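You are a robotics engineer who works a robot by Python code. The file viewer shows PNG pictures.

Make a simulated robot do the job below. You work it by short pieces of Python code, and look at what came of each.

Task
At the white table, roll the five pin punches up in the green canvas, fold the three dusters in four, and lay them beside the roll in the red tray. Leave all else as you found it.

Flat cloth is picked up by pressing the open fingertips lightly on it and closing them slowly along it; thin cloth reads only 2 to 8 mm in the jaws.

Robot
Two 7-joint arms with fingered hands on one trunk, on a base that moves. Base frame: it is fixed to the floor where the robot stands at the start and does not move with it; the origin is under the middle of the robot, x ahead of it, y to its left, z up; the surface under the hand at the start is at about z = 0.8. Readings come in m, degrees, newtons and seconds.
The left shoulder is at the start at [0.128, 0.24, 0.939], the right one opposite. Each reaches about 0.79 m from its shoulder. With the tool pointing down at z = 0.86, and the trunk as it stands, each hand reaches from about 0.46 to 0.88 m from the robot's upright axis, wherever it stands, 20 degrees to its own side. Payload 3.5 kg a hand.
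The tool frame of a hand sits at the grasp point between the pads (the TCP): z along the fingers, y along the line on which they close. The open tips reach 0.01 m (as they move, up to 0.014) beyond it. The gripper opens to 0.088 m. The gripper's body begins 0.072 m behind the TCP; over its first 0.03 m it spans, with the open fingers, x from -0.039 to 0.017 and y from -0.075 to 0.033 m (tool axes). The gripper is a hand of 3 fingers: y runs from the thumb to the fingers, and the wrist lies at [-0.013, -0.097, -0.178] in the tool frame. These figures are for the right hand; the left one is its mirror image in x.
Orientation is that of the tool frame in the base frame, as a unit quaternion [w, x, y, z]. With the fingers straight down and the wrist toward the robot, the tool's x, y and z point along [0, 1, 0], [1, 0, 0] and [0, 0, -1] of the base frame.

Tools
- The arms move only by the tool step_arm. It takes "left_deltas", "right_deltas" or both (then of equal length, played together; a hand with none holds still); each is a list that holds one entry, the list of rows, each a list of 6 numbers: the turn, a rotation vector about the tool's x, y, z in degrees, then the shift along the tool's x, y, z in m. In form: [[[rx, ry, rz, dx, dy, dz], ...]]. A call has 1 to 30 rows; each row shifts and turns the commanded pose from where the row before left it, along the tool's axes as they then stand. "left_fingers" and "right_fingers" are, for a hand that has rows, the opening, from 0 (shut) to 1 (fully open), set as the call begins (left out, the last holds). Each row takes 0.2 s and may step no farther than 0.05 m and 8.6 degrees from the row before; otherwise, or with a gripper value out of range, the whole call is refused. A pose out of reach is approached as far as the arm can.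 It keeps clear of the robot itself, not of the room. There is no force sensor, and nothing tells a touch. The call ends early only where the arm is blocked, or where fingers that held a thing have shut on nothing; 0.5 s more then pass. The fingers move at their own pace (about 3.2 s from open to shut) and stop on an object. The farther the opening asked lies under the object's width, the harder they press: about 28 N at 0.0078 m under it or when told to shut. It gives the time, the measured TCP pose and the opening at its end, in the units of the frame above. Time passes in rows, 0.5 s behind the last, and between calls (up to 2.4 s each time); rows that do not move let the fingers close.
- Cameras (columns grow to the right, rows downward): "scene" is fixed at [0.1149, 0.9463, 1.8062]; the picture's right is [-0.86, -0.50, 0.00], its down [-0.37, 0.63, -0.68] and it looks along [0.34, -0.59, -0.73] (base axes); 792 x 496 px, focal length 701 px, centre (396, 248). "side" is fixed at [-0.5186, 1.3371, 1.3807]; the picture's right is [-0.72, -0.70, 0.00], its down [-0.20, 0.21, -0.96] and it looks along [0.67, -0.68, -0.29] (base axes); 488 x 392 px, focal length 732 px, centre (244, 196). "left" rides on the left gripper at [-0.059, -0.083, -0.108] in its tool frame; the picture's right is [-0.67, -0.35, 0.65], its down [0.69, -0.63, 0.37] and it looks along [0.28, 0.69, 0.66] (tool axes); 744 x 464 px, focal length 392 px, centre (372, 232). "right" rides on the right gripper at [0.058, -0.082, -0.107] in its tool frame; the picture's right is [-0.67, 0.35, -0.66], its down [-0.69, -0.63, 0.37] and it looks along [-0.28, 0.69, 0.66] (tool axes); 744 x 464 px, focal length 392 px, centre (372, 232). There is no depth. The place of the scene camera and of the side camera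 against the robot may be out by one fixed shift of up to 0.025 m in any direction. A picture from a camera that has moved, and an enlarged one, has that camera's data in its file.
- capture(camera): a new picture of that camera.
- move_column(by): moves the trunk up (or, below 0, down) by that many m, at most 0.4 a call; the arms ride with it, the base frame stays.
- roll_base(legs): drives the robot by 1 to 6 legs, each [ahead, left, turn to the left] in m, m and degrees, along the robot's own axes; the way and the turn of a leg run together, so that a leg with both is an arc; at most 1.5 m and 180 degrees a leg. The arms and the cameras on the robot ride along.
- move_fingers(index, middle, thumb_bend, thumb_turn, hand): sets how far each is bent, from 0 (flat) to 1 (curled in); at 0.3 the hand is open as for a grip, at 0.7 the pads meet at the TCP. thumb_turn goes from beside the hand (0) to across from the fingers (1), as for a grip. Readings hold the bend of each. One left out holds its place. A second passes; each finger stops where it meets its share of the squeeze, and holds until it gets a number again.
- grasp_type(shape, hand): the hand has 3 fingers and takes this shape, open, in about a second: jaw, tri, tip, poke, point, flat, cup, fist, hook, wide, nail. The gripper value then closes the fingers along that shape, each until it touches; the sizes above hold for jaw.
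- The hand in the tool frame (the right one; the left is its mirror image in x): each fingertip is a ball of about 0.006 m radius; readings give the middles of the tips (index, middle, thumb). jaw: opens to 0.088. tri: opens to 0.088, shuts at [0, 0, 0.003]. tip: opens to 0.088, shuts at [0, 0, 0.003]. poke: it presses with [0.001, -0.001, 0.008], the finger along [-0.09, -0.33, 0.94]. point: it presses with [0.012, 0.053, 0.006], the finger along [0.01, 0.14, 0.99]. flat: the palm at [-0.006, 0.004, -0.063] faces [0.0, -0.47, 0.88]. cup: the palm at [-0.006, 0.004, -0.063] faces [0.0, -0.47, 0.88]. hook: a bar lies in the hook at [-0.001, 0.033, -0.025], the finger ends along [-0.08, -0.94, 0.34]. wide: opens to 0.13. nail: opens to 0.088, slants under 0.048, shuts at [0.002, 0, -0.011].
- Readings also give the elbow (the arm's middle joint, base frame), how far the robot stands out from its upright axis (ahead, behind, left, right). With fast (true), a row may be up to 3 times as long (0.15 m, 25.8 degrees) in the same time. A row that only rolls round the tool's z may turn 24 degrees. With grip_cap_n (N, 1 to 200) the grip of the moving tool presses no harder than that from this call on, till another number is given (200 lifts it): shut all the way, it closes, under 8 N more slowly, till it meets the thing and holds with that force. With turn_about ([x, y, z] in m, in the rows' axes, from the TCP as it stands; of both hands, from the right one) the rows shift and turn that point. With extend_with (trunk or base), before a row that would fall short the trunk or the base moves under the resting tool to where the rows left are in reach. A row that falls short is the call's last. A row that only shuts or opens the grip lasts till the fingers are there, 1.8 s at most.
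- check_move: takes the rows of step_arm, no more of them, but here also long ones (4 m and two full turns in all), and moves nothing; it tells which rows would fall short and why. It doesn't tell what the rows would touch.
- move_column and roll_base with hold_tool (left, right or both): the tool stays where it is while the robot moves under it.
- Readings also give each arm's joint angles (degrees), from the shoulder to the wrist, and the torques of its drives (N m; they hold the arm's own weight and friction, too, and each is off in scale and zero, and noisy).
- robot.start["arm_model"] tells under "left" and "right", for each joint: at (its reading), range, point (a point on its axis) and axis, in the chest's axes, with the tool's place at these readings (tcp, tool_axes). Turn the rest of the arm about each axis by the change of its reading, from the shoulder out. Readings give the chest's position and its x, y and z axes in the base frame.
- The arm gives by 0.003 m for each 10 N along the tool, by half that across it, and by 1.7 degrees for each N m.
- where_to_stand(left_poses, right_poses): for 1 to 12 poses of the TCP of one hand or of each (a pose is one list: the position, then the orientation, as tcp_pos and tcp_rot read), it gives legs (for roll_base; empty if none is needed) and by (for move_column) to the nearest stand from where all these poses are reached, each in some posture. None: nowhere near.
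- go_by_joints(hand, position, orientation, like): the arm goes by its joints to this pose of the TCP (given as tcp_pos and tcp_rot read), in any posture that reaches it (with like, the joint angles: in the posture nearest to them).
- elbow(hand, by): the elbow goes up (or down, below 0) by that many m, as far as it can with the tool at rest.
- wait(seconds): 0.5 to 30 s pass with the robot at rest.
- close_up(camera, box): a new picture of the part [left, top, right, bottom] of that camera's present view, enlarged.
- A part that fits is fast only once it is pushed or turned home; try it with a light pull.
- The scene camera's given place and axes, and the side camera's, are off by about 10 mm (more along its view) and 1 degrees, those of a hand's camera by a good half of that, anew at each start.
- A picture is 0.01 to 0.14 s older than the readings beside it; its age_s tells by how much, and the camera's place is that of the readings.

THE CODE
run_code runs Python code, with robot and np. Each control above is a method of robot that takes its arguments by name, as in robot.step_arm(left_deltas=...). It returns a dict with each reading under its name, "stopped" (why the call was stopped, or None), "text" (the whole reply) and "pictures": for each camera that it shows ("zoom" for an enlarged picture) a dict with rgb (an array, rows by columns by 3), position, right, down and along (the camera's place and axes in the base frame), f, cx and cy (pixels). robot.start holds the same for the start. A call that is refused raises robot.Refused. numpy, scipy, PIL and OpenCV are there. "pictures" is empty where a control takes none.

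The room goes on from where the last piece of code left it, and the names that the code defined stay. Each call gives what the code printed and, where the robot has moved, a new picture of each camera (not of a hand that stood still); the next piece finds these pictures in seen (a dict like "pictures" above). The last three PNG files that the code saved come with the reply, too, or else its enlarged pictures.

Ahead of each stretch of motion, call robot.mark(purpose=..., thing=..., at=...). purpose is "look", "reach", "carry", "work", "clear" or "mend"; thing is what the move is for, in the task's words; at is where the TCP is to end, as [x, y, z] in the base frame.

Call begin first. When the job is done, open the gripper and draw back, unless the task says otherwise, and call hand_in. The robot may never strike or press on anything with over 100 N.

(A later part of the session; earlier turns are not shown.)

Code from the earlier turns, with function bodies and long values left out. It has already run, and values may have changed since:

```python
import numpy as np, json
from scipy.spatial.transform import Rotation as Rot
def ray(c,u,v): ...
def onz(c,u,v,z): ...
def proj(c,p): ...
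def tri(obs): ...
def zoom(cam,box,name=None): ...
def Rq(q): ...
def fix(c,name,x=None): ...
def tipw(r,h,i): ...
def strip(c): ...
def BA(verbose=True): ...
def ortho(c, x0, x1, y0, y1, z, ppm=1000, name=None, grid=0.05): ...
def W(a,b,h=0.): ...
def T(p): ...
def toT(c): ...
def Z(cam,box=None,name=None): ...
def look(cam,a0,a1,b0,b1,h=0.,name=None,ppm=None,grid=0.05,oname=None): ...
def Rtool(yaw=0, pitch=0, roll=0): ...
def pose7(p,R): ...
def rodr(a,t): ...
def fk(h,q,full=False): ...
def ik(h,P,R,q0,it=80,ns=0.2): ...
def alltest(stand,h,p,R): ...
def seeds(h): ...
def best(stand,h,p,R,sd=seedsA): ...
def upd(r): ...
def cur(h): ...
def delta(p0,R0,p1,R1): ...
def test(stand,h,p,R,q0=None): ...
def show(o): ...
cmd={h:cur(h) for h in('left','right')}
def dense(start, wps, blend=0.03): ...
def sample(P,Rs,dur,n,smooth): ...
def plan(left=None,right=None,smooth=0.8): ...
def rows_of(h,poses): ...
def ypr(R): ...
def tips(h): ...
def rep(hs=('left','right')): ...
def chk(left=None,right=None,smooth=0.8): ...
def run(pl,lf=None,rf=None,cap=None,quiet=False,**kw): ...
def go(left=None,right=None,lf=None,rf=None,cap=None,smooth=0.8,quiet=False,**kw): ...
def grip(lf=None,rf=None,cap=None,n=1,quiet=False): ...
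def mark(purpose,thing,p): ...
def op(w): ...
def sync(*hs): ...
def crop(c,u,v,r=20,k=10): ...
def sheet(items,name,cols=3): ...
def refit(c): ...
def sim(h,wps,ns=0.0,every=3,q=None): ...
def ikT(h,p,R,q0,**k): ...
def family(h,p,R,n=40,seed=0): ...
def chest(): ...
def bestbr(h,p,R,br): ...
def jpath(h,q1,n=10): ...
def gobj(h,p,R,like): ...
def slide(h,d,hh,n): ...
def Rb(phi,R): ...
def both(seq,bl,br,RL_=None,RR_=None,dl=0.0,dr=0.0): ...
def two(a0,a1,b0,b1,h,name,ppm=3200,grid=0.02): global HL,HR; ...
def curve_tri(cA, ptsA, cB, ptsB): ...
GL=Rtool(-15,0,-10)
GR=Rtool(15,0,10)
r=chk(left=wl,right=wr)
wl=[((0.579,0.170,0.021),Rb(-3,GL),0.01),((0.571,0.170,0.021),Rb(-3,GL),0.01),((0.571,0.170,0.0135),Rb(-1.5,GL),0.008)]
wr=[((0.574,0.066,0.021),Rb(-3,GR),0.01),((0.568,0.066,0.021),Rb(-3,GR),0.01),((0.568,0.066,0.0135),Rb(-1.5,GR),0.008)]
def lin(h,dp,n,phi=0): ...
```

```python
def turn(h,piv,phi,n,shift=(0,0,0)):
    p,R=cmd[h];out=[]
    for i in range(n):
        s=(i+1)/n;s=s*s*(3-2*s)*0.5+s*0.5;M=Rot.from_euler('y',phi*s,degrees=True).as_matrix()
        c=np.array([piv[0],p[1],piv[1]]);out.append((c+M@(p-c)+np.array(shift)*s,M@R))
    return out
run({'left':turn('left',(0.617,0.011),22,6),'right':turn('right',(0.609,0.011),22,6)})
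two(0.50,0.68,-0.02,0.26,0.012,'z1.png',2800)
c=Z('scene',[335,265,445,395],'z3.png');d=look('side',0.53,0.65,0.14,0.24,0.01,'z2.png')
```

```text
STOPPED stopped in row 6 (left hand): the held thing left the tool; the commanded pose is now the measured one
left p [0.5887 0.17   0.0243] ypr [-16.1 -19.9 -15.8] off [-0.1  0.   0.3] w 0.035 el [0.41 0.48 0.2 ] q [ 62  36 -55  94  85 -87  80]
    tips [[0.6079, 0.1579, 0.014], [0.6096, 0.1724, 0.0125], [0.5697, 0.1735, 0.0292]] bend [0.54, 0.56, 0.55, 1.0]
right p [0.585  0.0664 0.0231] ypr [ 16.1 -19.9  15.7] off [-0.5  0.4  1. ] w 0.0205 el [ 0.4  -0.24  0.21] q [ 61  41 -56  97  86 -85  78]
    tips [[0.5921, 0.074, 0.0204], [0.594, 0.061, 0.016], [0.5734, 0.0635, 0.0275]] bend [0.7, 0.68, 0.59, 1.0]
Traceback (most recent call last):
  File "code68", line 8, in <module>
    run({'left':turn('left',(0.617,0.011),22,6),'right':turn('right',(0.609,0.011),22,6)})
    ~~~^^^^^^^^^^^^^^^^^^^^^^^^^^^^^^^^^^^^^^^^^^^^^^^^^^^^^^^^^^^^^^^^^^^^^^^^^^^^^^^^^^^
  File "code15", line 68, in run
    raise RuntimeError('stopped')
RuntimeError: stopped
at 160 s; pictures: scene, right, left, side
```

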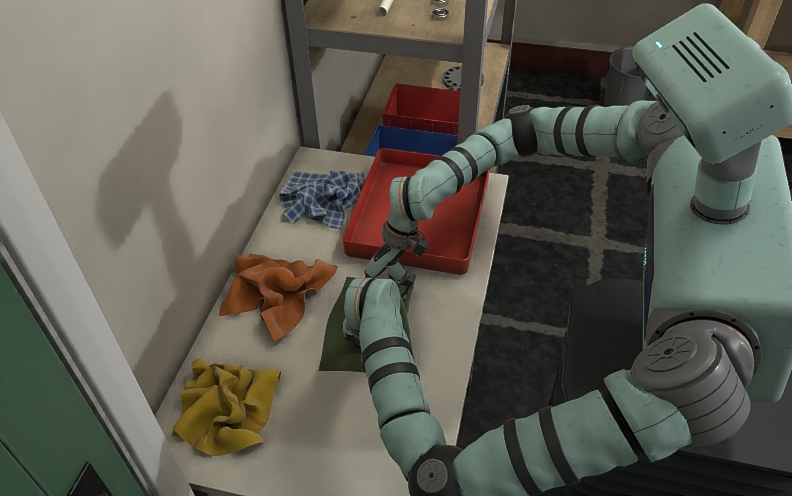

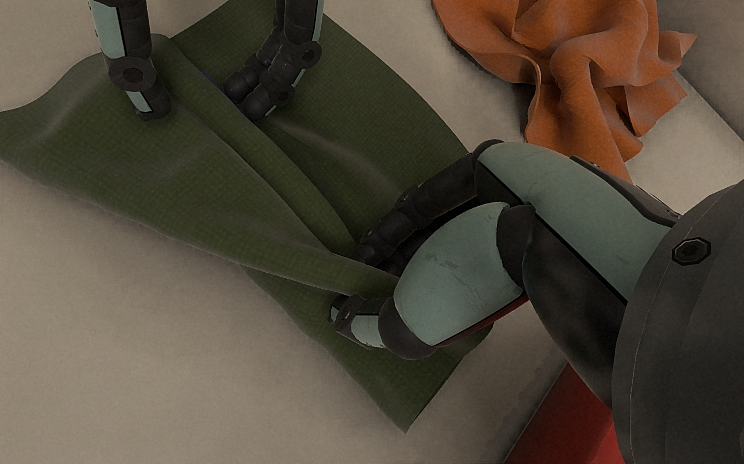

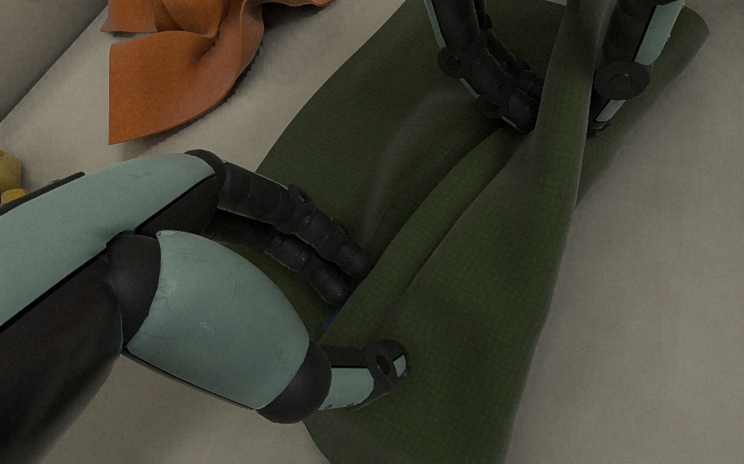

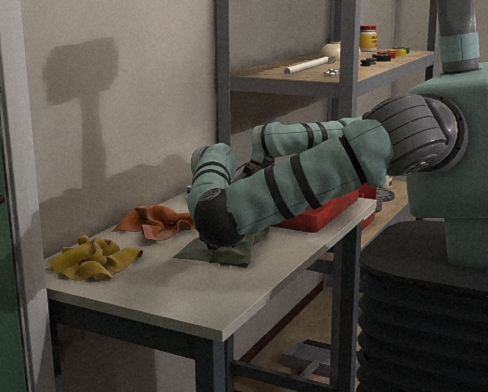

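```python
two(0.48,0.70,-0.04,0.28,0.012,'z1.png',2400)
c=Z('scene',[315,260,445,395],'z3.png');d=look('side',0.50,0.68,0.14,0.26,0.01,'z2.png')
```

```text
at 161 s; pictures: z1.png, z3.png, z2.png
```

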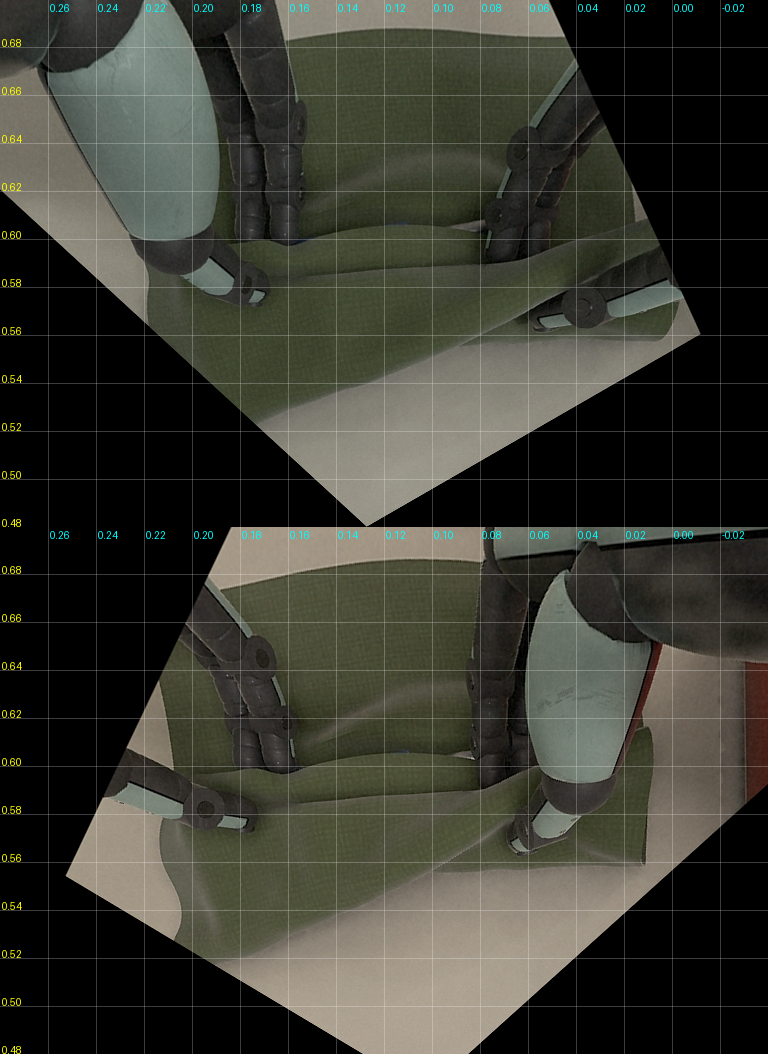

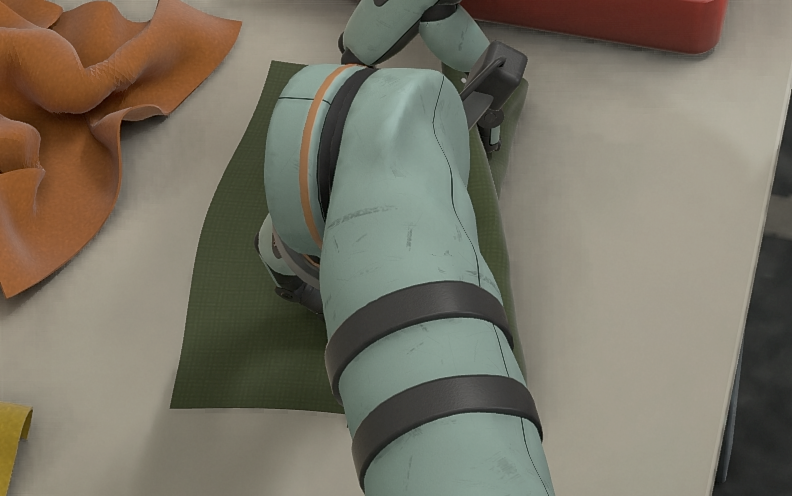

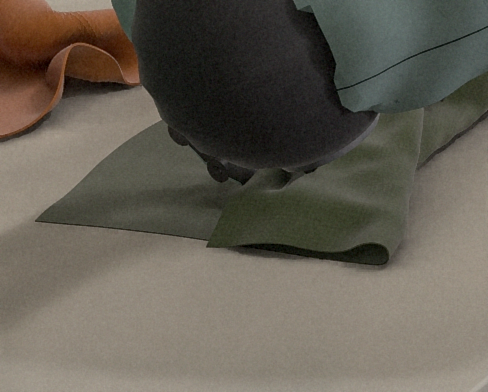

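```python
mark('mend','green canvas',(0.57,0.118,0.06))
sync('left','right')
wl=[((0.588,0.172,0.034),Rb(14,GL),0.006),((0.575,0.178,0.06),Rb(0,GL),0.012)]
wr=[((0.584,0.065,0.028),Rb(10,GR),0.006),((0.585,0.058,0.065),Rb(0,GR),0.012)]
go(left=wl,right=wr,lf=1,rf=op(0.05),smooth=0.4)
two(0.48,0.70,-0.04,0.28,0.012,'z1.png',2400)
c=Z('scene',[315,260,445,395],'z3.png');d=look('side',0.50,0.68,0.0,0.26,0.01,'z2.png')
```

```text
left p [0.5749 0.1779 0.0601] ypr [-15.    0.1 -10.1] off [-0.1 -0.1  0.1] w 0.0874 el [0.39 0.51 0.2 ] q [ 57  42 -54 115  62 -87  91]
    tips [[0.6202, 0.1598, 0.0578], [0.6261, 0.1734, 0.0555], [0.5266, 0.1906, 0.0595]] bend [0.31, 0.3, 0.33, 0.97]
right p [0.585  0.058  0.0652] ypr [15.  -0.1 10. ] off [ 0.  -0.   0.2] w 0.0483 el [ 0.38 -0.27  0.21] q [ 57  47 -53 115  64 -84  86]
    tips [[0.6124, 0.0712, 0.0619], [0.6167, 0.0577, 0.0594], [0.5547, 0.0505, 0.0623]] bend [0.48, 0.47, 0.48, 1.0]
at 163 s; pictures: scene, right, left, side, z1.png, z3.png, z2.png
```

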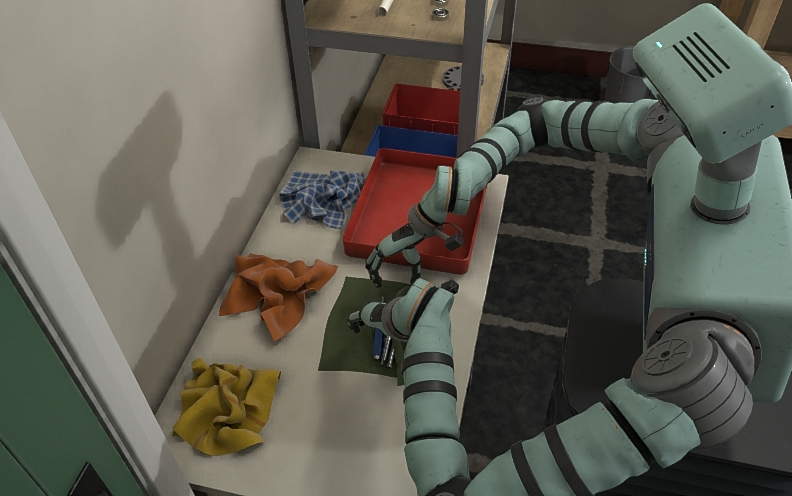

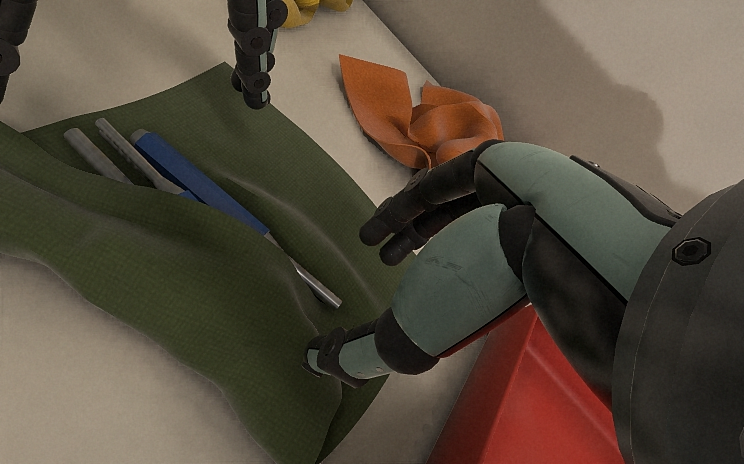

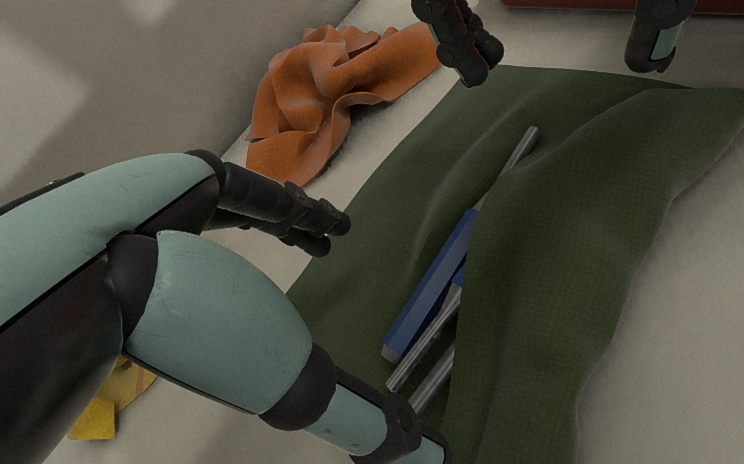

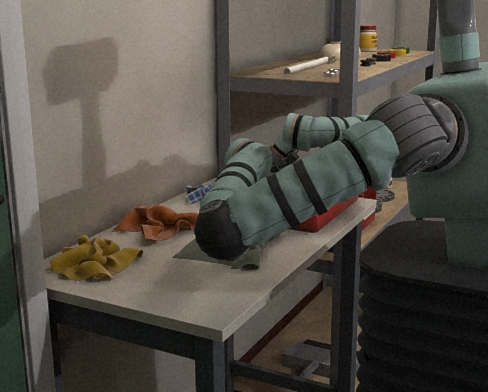

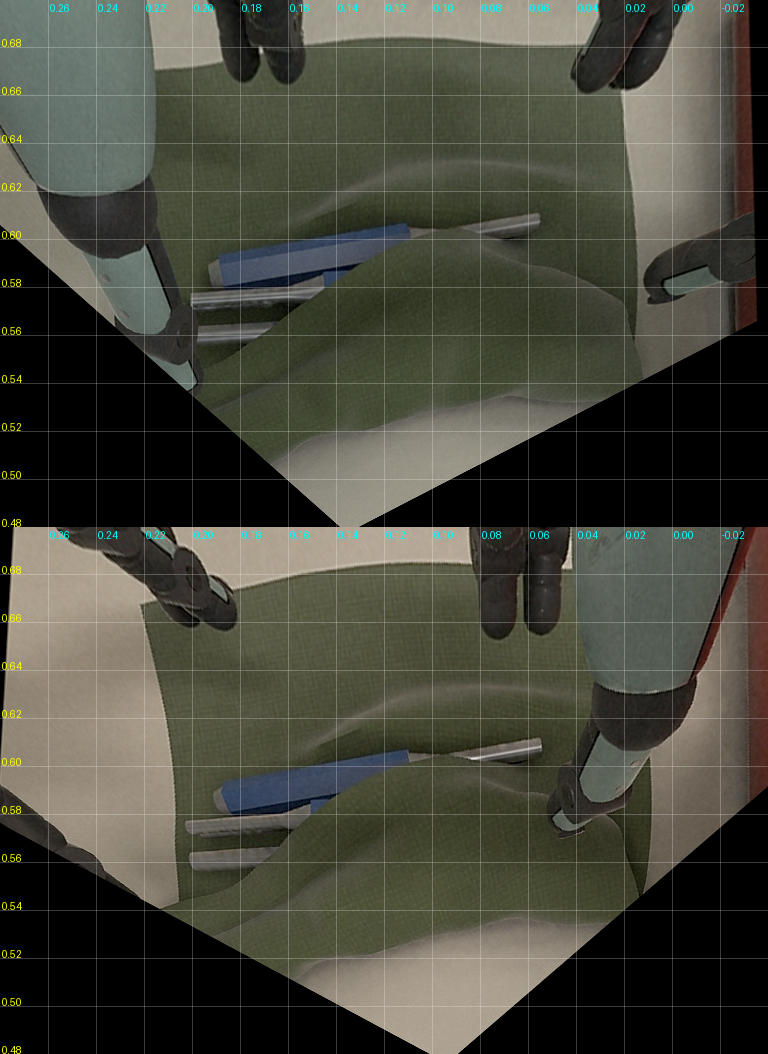

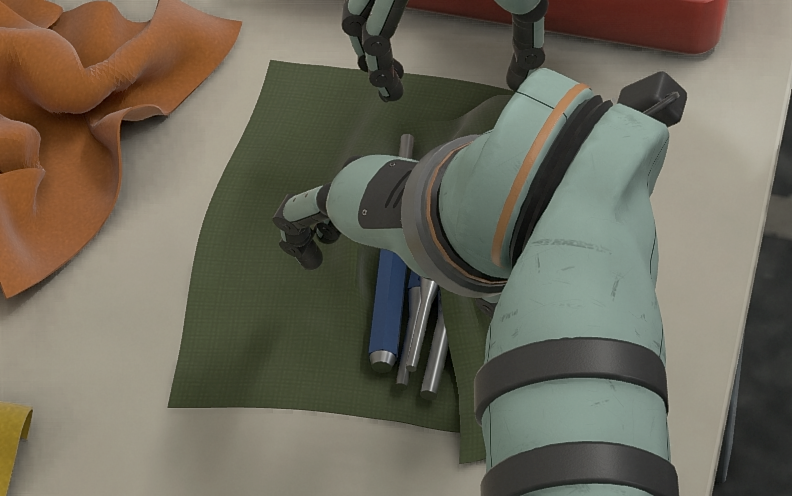

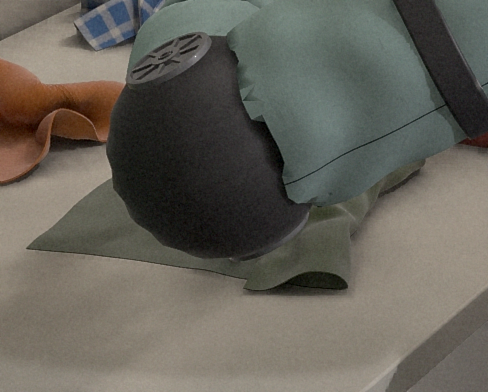

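```python
print('flap L corner',tri([(d,244,291),(c,459,463)]),'far L',tri([(d,26,249),(c,168,407)]),'bight L',onz(d,348,289,0.002))
print('far R',onz(c,270,60,0.001))
a=Z('left',[430,40,744,464],'z1.png');b=Z('right',[0,100,420,464],'z2.png');d2=look('side',0.46,0.58,0.1,0.26,0.01,'z3.png')
```

```text
flap L corner (array([0.5408, 0.2312, 0.0008]), array([0.0003, 0.0003])) far L (array([0.6805, 0.2336, 0.0009]), array([0.0004, 0.0004])) bight L [0.4907 0.2058 0.002 ]
far R [0.6969 0.0142 0.001 ]
at 163 s; pictures: z1.png, z2.png, z3.png
```

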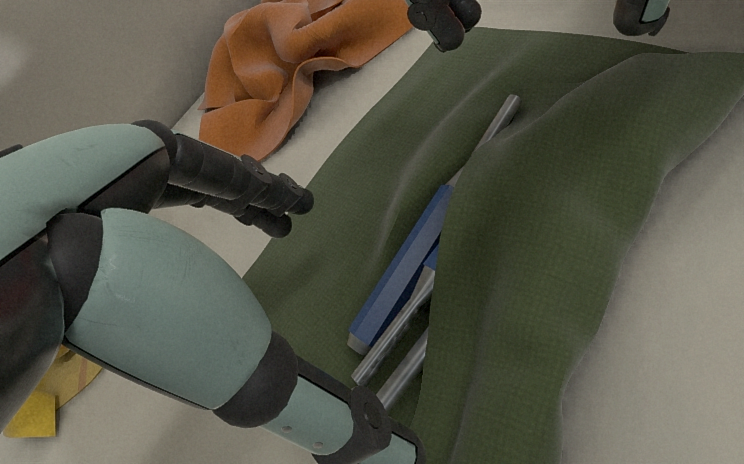

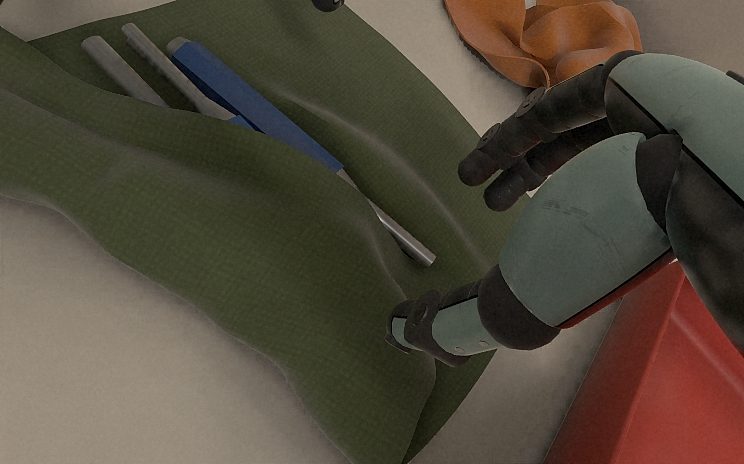

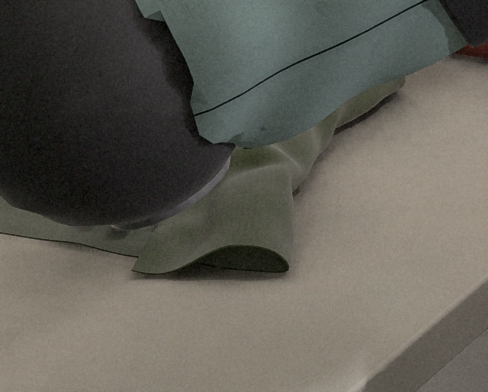

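```python
print(tri([(a,640,54),(b,437,368)]))
e=curve_tri(a,[(600,72),(560,97),(520,125),(480,145),(455,178)],b,[(437,368),(425,335),(403,298),(392,265),(375,210),(345,178),(300,150),(250,125),(200,113)])
print('P2 tip',tri([(a,515,98),(b,432,261)]),'P2 end',tri([(a,356,347),(b,176,45)]))
print('rear kinks',tri([(a,665,178),(b,283,372)]),tri([(a,598,333),(b,110,252)]))
print('right edge cross',onz(b,408,455,0.003),onz(a,690,52,0.003))
```

```text
(array([0.5712, 0.0267, 0.0206]), array([0.0024, 0.0024]))
[0.5824 0.0324 0.0114] [0. 0.]
[0.5829 0.056  0.0215] [0. 0.]
[0.5399 0.1131 0.0921] [0. 0.]
[0.5997 0.0884 0.0192] [0. 0.]
[0.6059 0.1039 0.0089] [0. 0.]
P2 tip (array([0.6104, 0.0547, 0.0092]), array([0.0005, 0.0005])) P2 end (array([0.5891, 0.1925, 0.0053]), array([0.0001, 0.0001]))
rear kinks (array([0.5392, 0.0631, 0.0009]), array([0.0008, 0.0008])) (array([0.522 , 0.1277, 0.0089]), array([0.001, 0.001]))
right edge cross [0.5525 0.0107 0.003 ] [0.5615 0.0073 0.003 ]
at 163 s; pictures: none, as the robot has not moved
```

```python
R1=Rtool(12)
wr=[((0.58,0.035,0.04),R1,0.015),((0.579,0.034,0.021),R1,0.01)]
wl=[((0.578,0.195,0.062),Rtool(-17,0,-7),0.015),((0.58,0.205,0.062),Rtool(-18,0,-5),0.015)]
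go(left=wl,right=wr,lf=op(0.03),rf=op(0.035),smooth=0.5)
if cur('right')[0][2]-cmd['right'][0][2]<0.0015:
    go(right=[((0.579,0.034,0.0135),R1,0.006)],smooth=0.3)
c=Z('scene',[350,260,450,340],'z3.png')
```

```text
left p [0.5799 0.2052 0.062 ] ypr [-18.    0.2  -5.1] off [-0.1  0.2 -0. ] w 0.0308 el [0.39 0.53 0.21] q [ 58  46 -55 116  63 -88  85]
    tips [[0.598, 0.1931, 0.0596], [0.6021, 0.2081, 0.0579], [0.5587, 0.2116, 0.059]] bend [0.57, 0.56, 0.55, 1.0]
right p [0.5793 0.0339 0.0207] ypr [12.  -0.  -0.2] off [ 0.3 -0.1 -0.3] w 0.0338 el [ 0.38 -0.26  0.2 ] q [ 55  45 -59 115  56 -91  91]
    tips [[0.6008, 0.0434, 0.0165], [0.6047, 0.0303, 0.0163], [0.5552, 0.0283, 0.0173]] bend [0.54, 0.54, 0.55, 1.0]
right p [0.5792 0.0342 0.013 ] ypr [12.  -0.  -0.2] off [ 0.2  0.2 -0.5] w 0.0338 el [ 0.37 -0.26  0.19] q [ 54  45 -59 114  54 -90  91]
    tips [[0.6007, 0.0436, 0.0088], [0.6046, 0.0305, 0.0086], [0.5552, 0.0285, 0.0096]] bend [0.54, 0.54, 0.55, 1.0]
at 166 s; pictures: scene, right, left, side, z3.png
```

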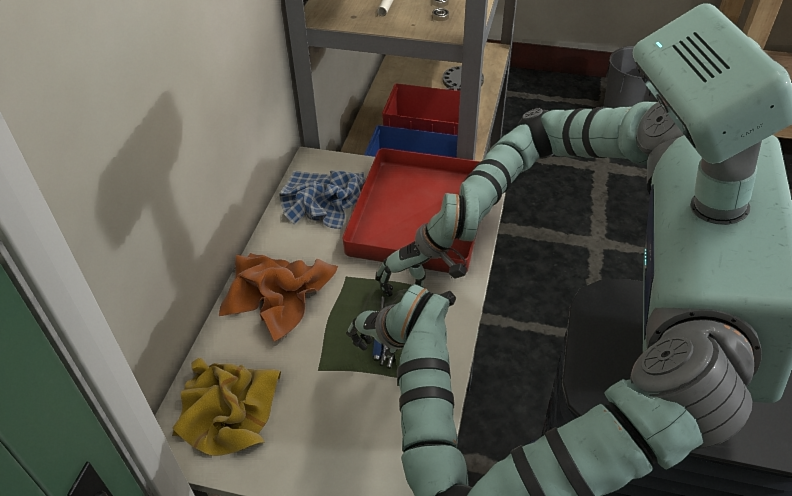

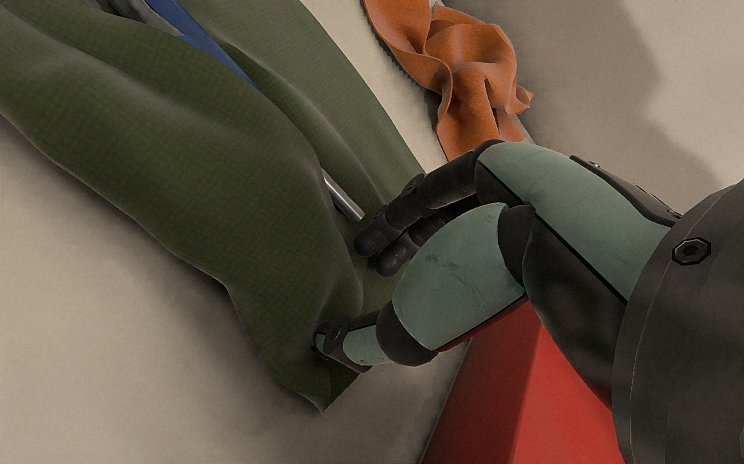

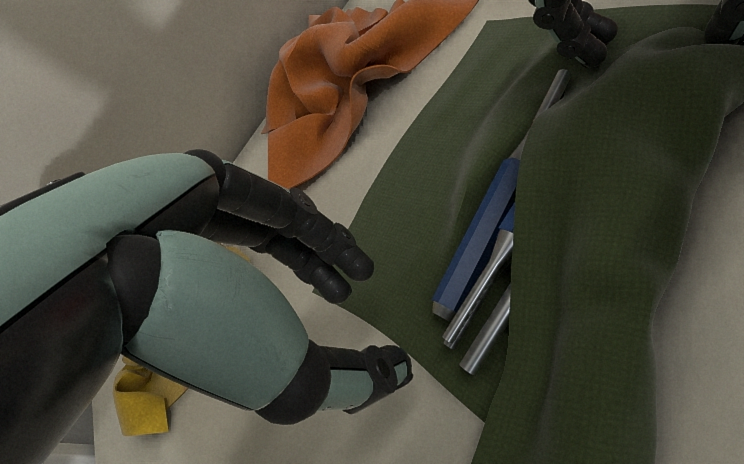

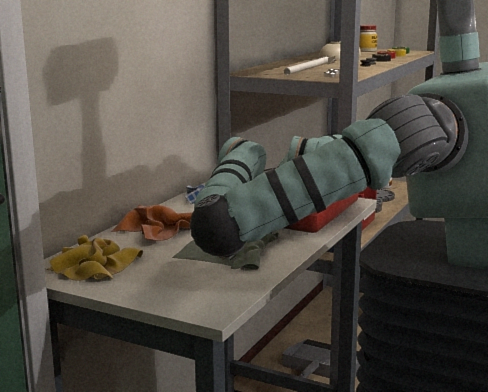

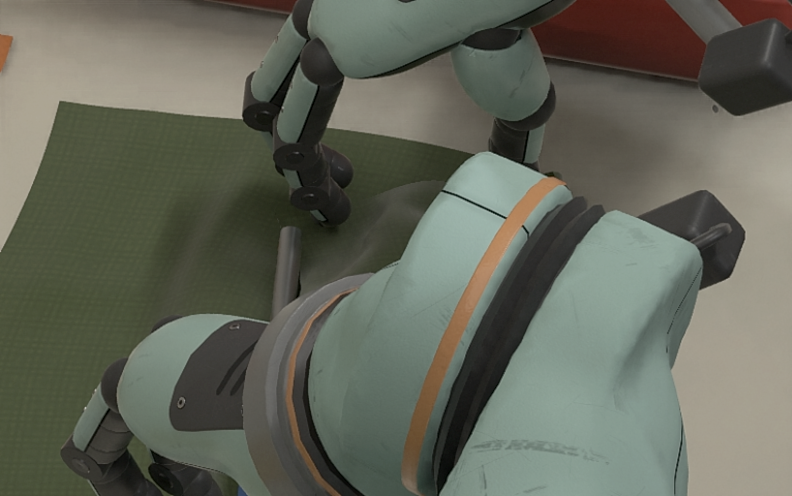

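```python
go(right=[((0.578,0.034,0.0148),R1,0.006)],smooth=0.1,rf=0,cap=7,quiet=True)
grip(rf=0)
b=Z('right',[250,200,450,400],'z2.png')
go(right=[((0.574,0.038,0.045),R1,0.012)],smooth=0.5)
c=Z('scene',[350,250,470,350],'z3.png')
```

```text
right p [0.5782 0.0337 0.0147] ypr [12.  -0.  -0.2] off [ 0.2 -0.3 -0.1] w 0.0 el [ 0.37 -0.26  0.19] q [ 54  45 -59 114  55 -90  91]
    tips [[0.5797, 0.0401, 0.0107], [0.5821, 0.0253, 0.0109], [0.5706, 0.0326, 0.0115]] bend [0.69, 0.71, 0.7, 1.0]
right p [0.5734 0.0379 0.0447] ypr [12.  -0.  -0.2] off [-0.6 -0.1 -0.3] w 0.0 el [ 0.38 -0.26  0.2 ] q [ 56  46 -57 118  60 -96  94]
    tips [[0.5731, 0.0438, 0.042], [0.5762, 0.0289, 0.0407], [0.5667, 0.0362, 0.0411]] bend [0.7, 0.71, 0.7, 1.0]
at 170 s; pictures: scene, right, side, z2.png, z3.png
```

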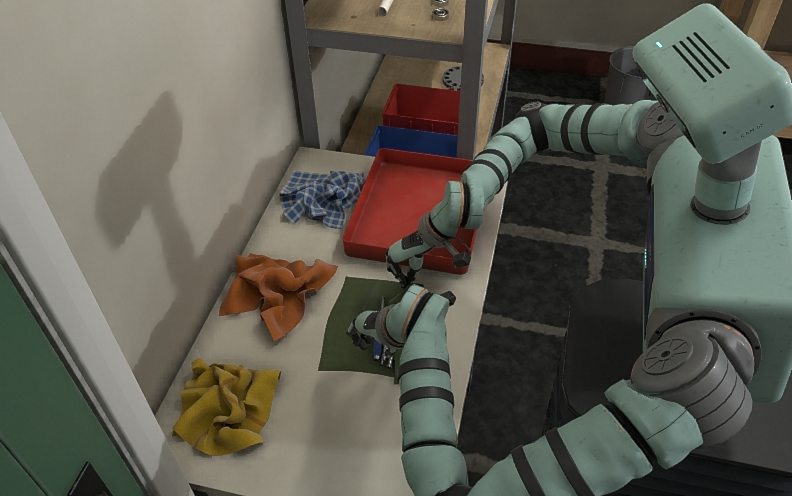

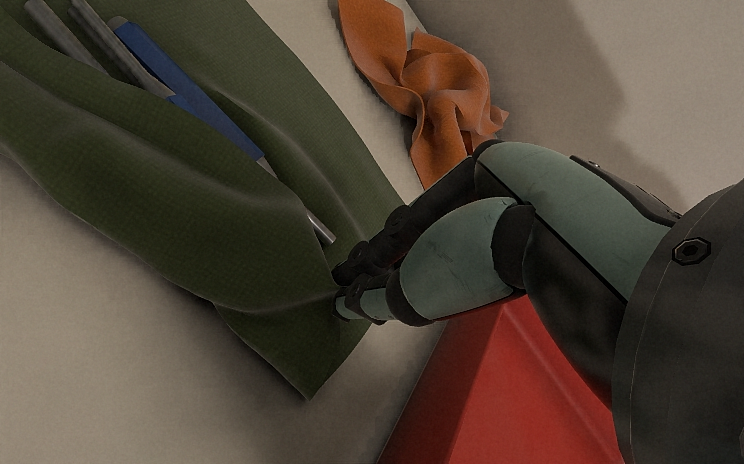

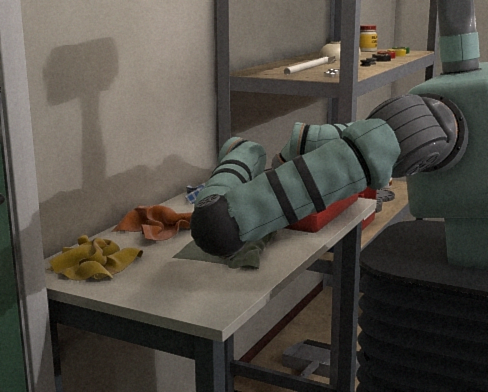

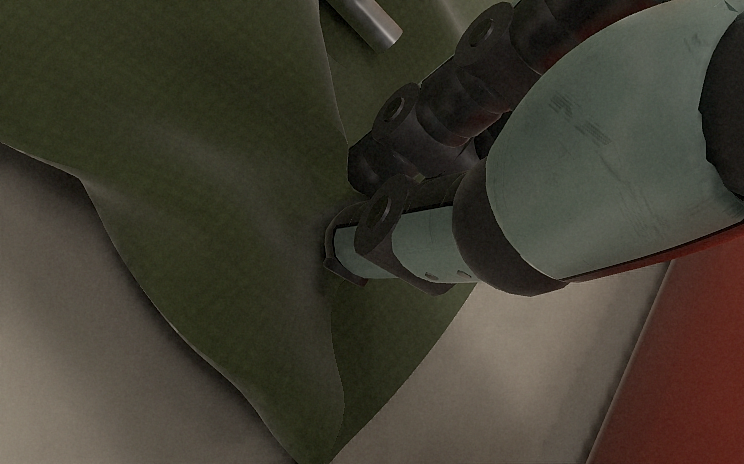

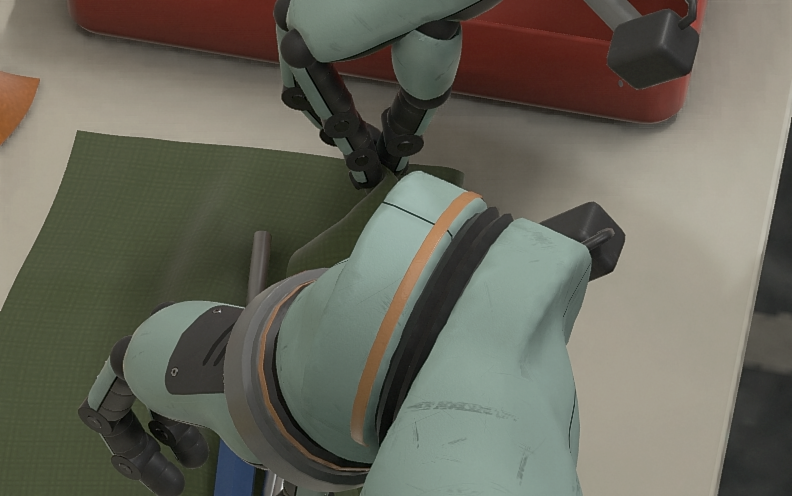

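```python
go(right=[((0.552,0.04,0.068),R1,0.015),((0.505,0.04,0.066),R1,0.015)],smooth=0.6)
two(0.44,0.66,-0.04,0.28,0.012,'z1.png',2400)
d=look('side',0.44,0.62,0.0,0.26,0.02,'z2.png')
```

```text
right p [0.5047 0.0401 0.0656] ypr [12.   0.1 -0.2] off [-0.3  0.1 -0.4] w 0.0 el [ 0.37 -0.27  0.2 ] q [  55   48  -59  133   65 -110  108]
    tips [[0.5044, 0.0459, 0.0629], [0.5075, 0.031, 0.0616], [0.4979, 0.0383, 0.062]] bend [0.7, 0.71, 0.7, 1.0]
at 174 s; pictures: scene, right, side, z1.png, z2.png
```

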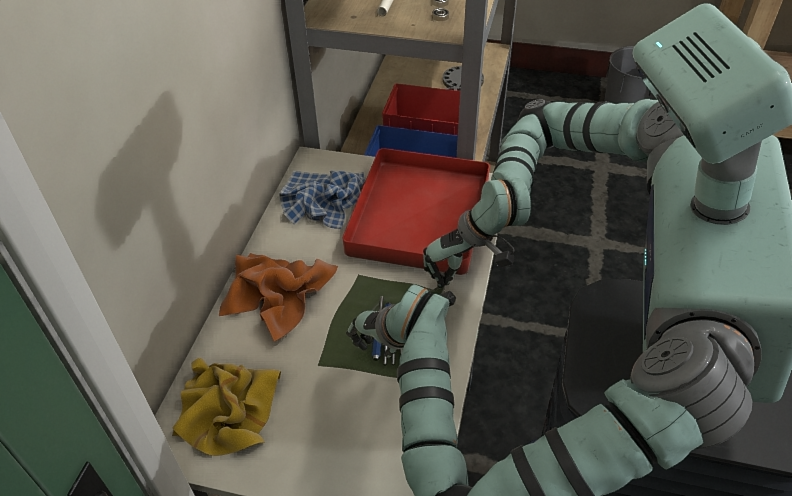

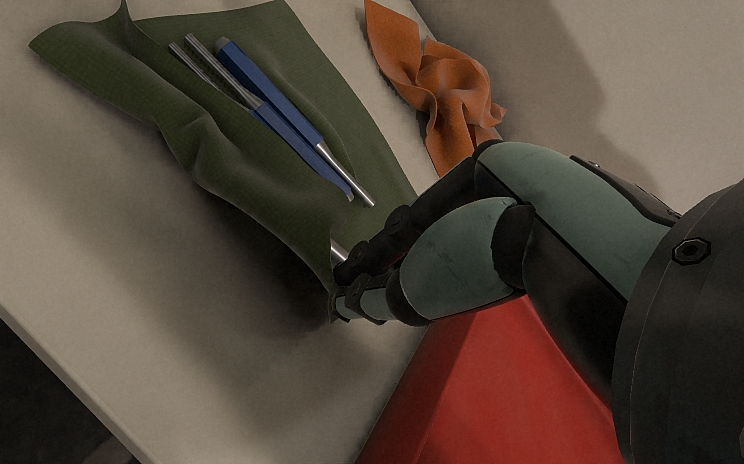

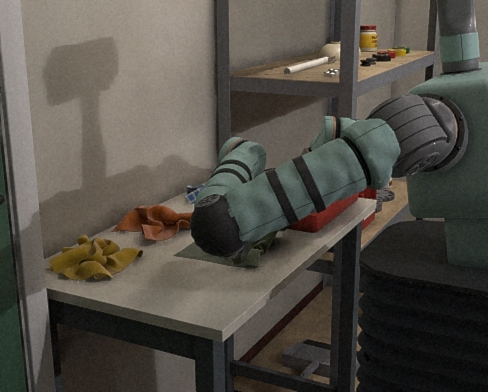

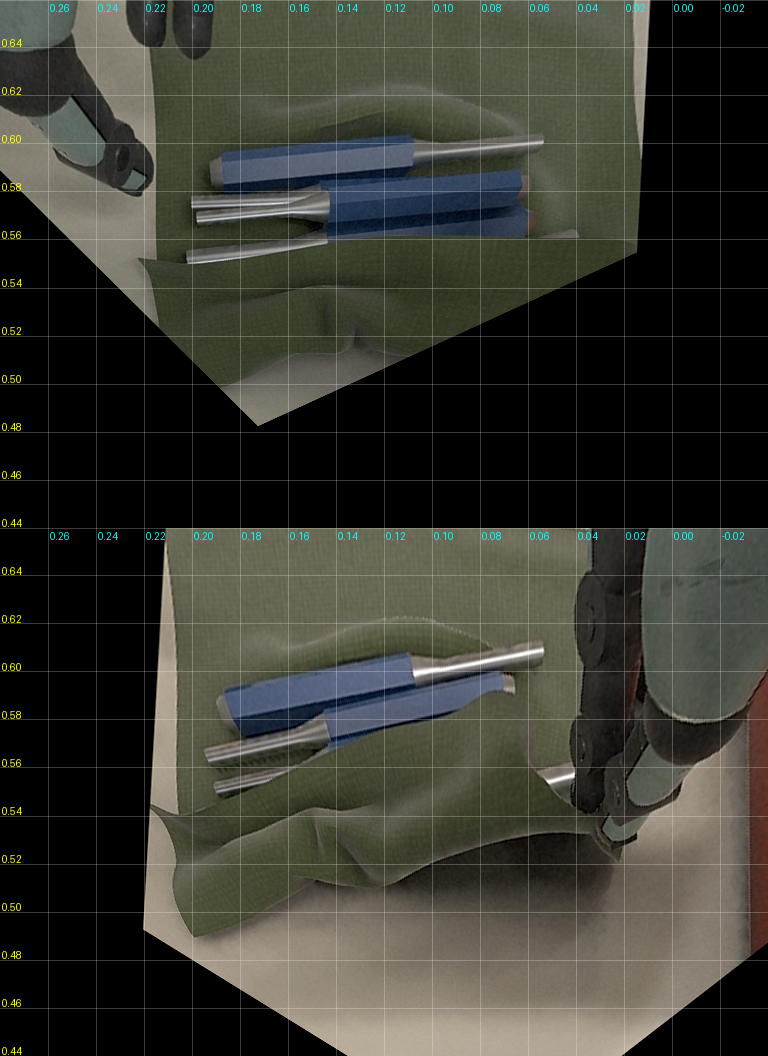

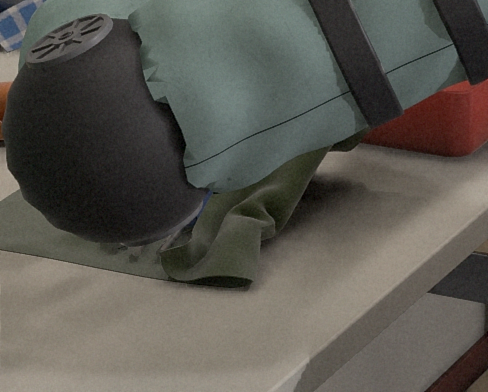

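```python
a=Z('left',[400,150,744,464],'z1.png');b=Z('right',[10,0,290,175],'z2.png');d=look('side',0.48,0.58,0.14,0.24,0.012,'z3.png')
```

```text
at 174 s; pictures: z1.png, z2.png, z3.png
```

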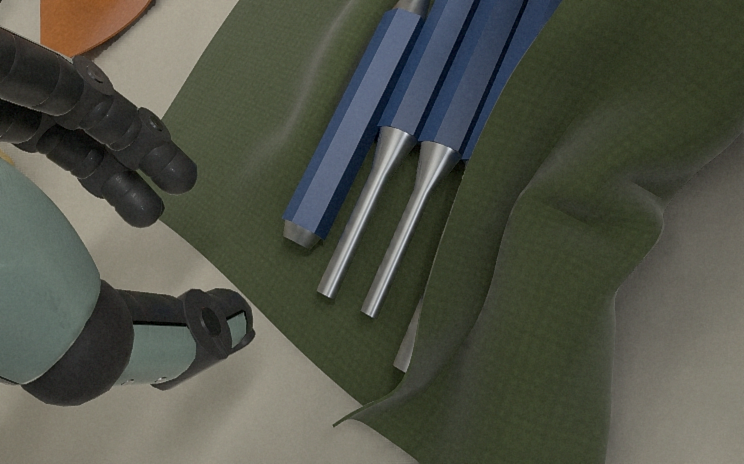

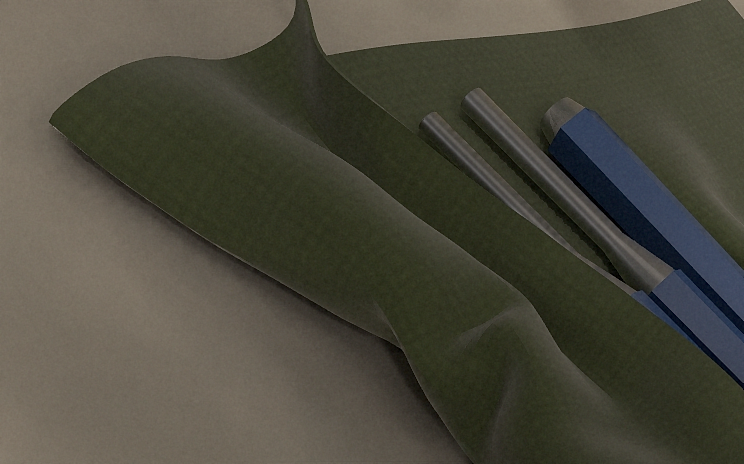

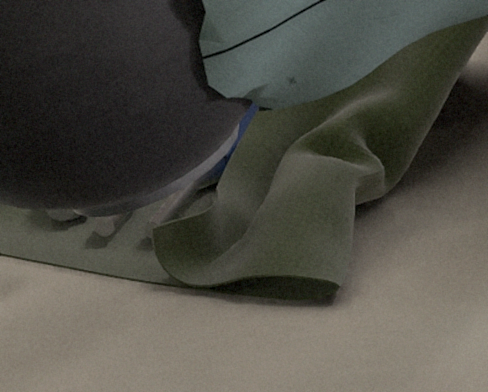

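```python
print(tri([(a,333,426),(d,153,227)]))
e=curve_tri(a,[(365,406),(400,385),(415,345),(425,290),(445,225),(465,160)],b,[(305,0),(326,55),(370,97),(420,137),(520,215),(640,300),(744,388)])
e=curve_tri(a,[(365,406),(400,385),(415,345),(425,290)],d,[(153,227),(185,219),(215,206),(222,175),(245,135),(258,108)])
print('pins',tri([(a,326,293),(b,475,96)]),tri([(a,369,313),(b,430,121)]))
print('valley',curve_tri(a,[(430,375),(470,335),(500,270),(515,215)],b,[(230,60),(300,120),(340,160),(420,225),(520,290)]))
```

```text
(array([0.5421, 0.2212, 0.0194]), array([0.0004, 0.0004]))
[0.5387 0.2117 0.0192] [0.0004 0.0004]
[0.5333 0.2017 0.0235] [0. 0.]
[0.5373 0.1927 0.0188] [0. 0.]
[0.5432 0.1803 0.0177] [0. 0.]
[0.5476 0.1639 0.02  ] [0. 0.]
[0.5509 0.1475 0.0243] [0.0002 0.0002]
[0.5384 0.2119 0.0192] [0. 0.]
[0.5344 0.2022 0.0201] [0. 0.]
[0.5318 0.1914 0.0347] [0. 0.]
[0.546  0.1803 0.0104] [0. 0.]
pins (array([0.5714, 0.1981, 0.0053]), array([0.0006, 0.0006])) (array([0.5577, 0.1946, 0.0044]), array([0.0006, 0.0006]))
[ 0.5365  0.1979 -0.0002] [0. 0.]
[0.5314 0.183  0.0096] [0.0001 0.0001]
[0.5327 0.1659 0.0148] [0.0001 0.0001]
[0.536  0.1528 0.0183] [0. 0.]
valley [array([ 0.5365,  0.1979, -0.0002]), array([0.5314, 0.183 , 0.0096]), array([0.5327, 0.1659, 0.0148]), array([0.536 , 0.1528, 0.0183])]
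at 174 s; pictures: none, as the robot has not moved
```

```python
R2=Rtool(-8)
wl=[((0.545,0.212,0.045),R2,0.015),((0.538,0.211,0.0165),R2,0.01)]
r=chk(left=wl)
go(left=wl,lf=op(0.022),smooth=0.5)
a=Z('left',[280,220,500,420],'z1.png')
if cur('left')[0][2]-cmd['left'][0][2]<0.0015: grip(lf=0,cap=7)
a=Z('left',[280,220,500,420],'z2.png')
```

```text
8 rows: every row is in reach
left fingertips at the last pose, as now bent (base frame): [[0.479, 0.351, 0.813], [0.477, 0.364, 0.813], [0.437, 0.35, 0.814]]
left p [0.5382 0.2113 0.0165] ypr [-8.1 -0.1 -0.2] off [ 0.2  0.3 -0. ] w 0.0224 el [0.37 0.52 0.18] q [  52   42  -61  121   55 -103  105]
    tips [[0.5541, 0.2041, 0.0132], [0.5567, 0.2175, 0.0131], [0.5202, 0.2137, 0.0133]] bend [0.6, 0.6, 0.6, 1.0]
left p [0.5383 0.2111 0.016 ] ypr [-8.1 -0.1 -0.2] off [ 0.3  0.1 -0.5] w 0.0 el [0.37 0.52 0.18] q [  52   42  -61  121   55 -103  105]
    tips [[0.5417, 0.2052, 0.0112], [0.54, 0.2219, 0.0122], [0.5346, 0.2113, 0.0121]] bend [0.68, 0.71, 0.7, 1.0]
at 178 s; pictures: scene, left, side, z1.png, z2.png
```

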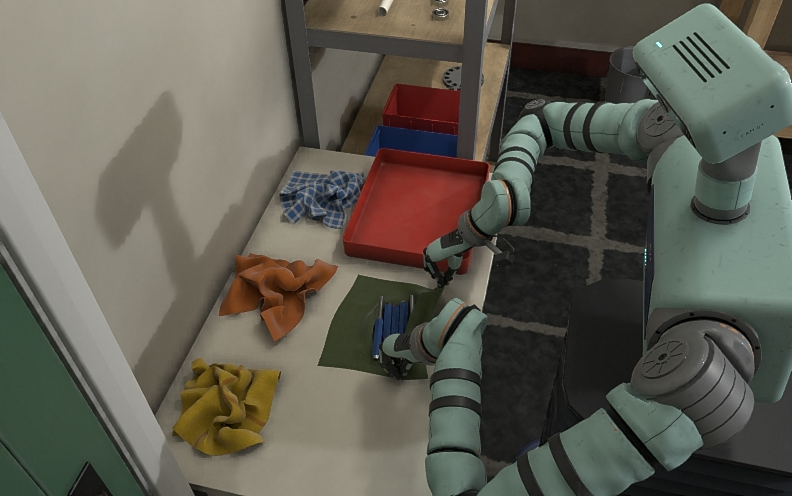

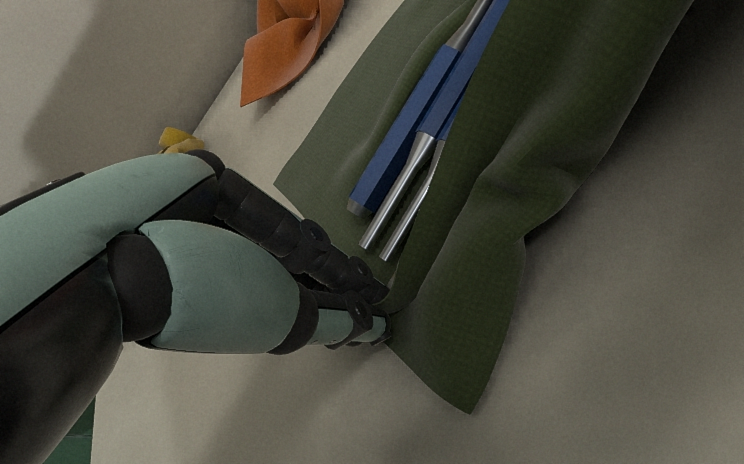

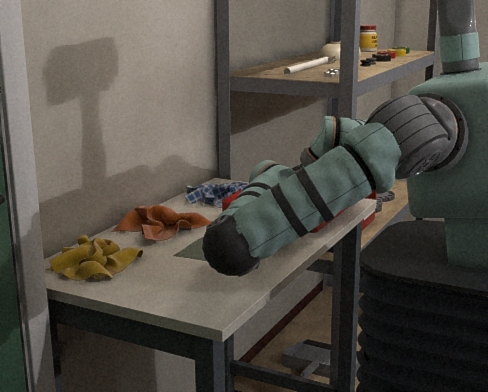

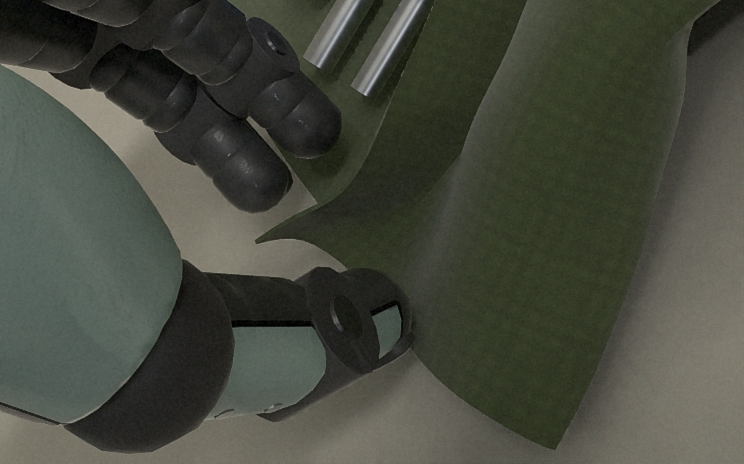

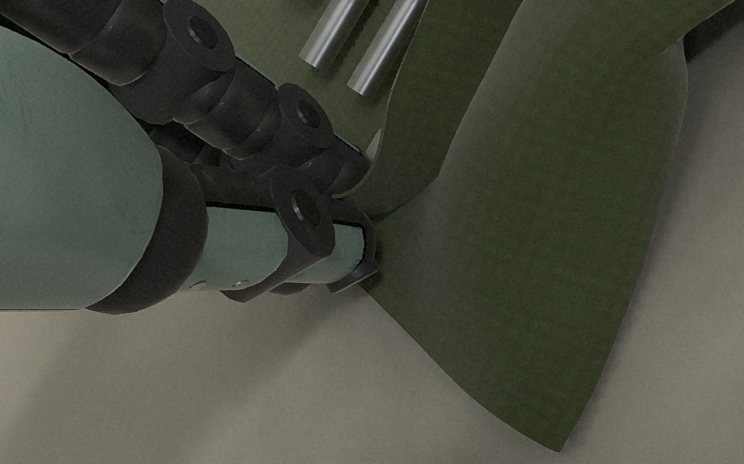

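```python
R3=Rtool(-16)
wl=[((0.525,0.213,0.048),R2,0.015),((0.48,0.214,0.052),R3,0.015),((0.443,0.215,0.024),R3,0.015)]
wr=[((0.502,0.04,0.062),R1,0.015),((0.49,0.039,0.048),Rtool(16),0.015),((0.472,0.037,0.024),Rtool(18),0.015)]
r=chk(left=wl,right=wr)
if 'every row' in r['text']: go(left=wl,right=wr,smooth=0.6)
two(0.40,0.66,-0.04,0.28,0.008,'z1.png',2200)
c=Z('scene',[340,260,490,400],'z3.png')
```

```text
10 rows: every row is in reach
left fingertips at the last pose, as now bent (base frame): [[0.369, 0.324, 0.82], [0.366, 0.34, 0.82], [0.362, 0.331, 0.821]]
right fingertips at the last pose, as now bent (base frame): [[0.441, 0.172, 0.821], [0.45, 0.159, 0.82], [0.438, 0.162, 0.82]]
left p [0.4436 0.215  0.0232] ypr [-16.    0.2  -0.1] off [ 0.6 -0.  -0.8] w 0.0 el [0.35 0.54 0.17] q [  46   46  -66  139   52 -111  110]
    tips [[0.4459, 0.208, 0.0188], [0.446, 0.2248, 0.0191], [0.4421, 0.2148, 0.0197]] bend [0.67, 0.71, 0.32, 1.0]
right p [0.4724 0.0374 0.0235] ypr [17.9 -0.1 -0.1] off [ 0.4  0.4 -0.5] w 0.0 el [ 0.35 -0.29  0.18] q [  48   49  -64  135   53 -101  101]
    tips [[0.4715, 0.0432, 0.0208], [0.476, 0.0287, 0.0195], [0.4658, 0.035, 0.0199]] bend [0.7, 0.71, 0.7, 1.0]
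at 181 s; pictures: scene, right, left, side, z1.png, z3.png
```

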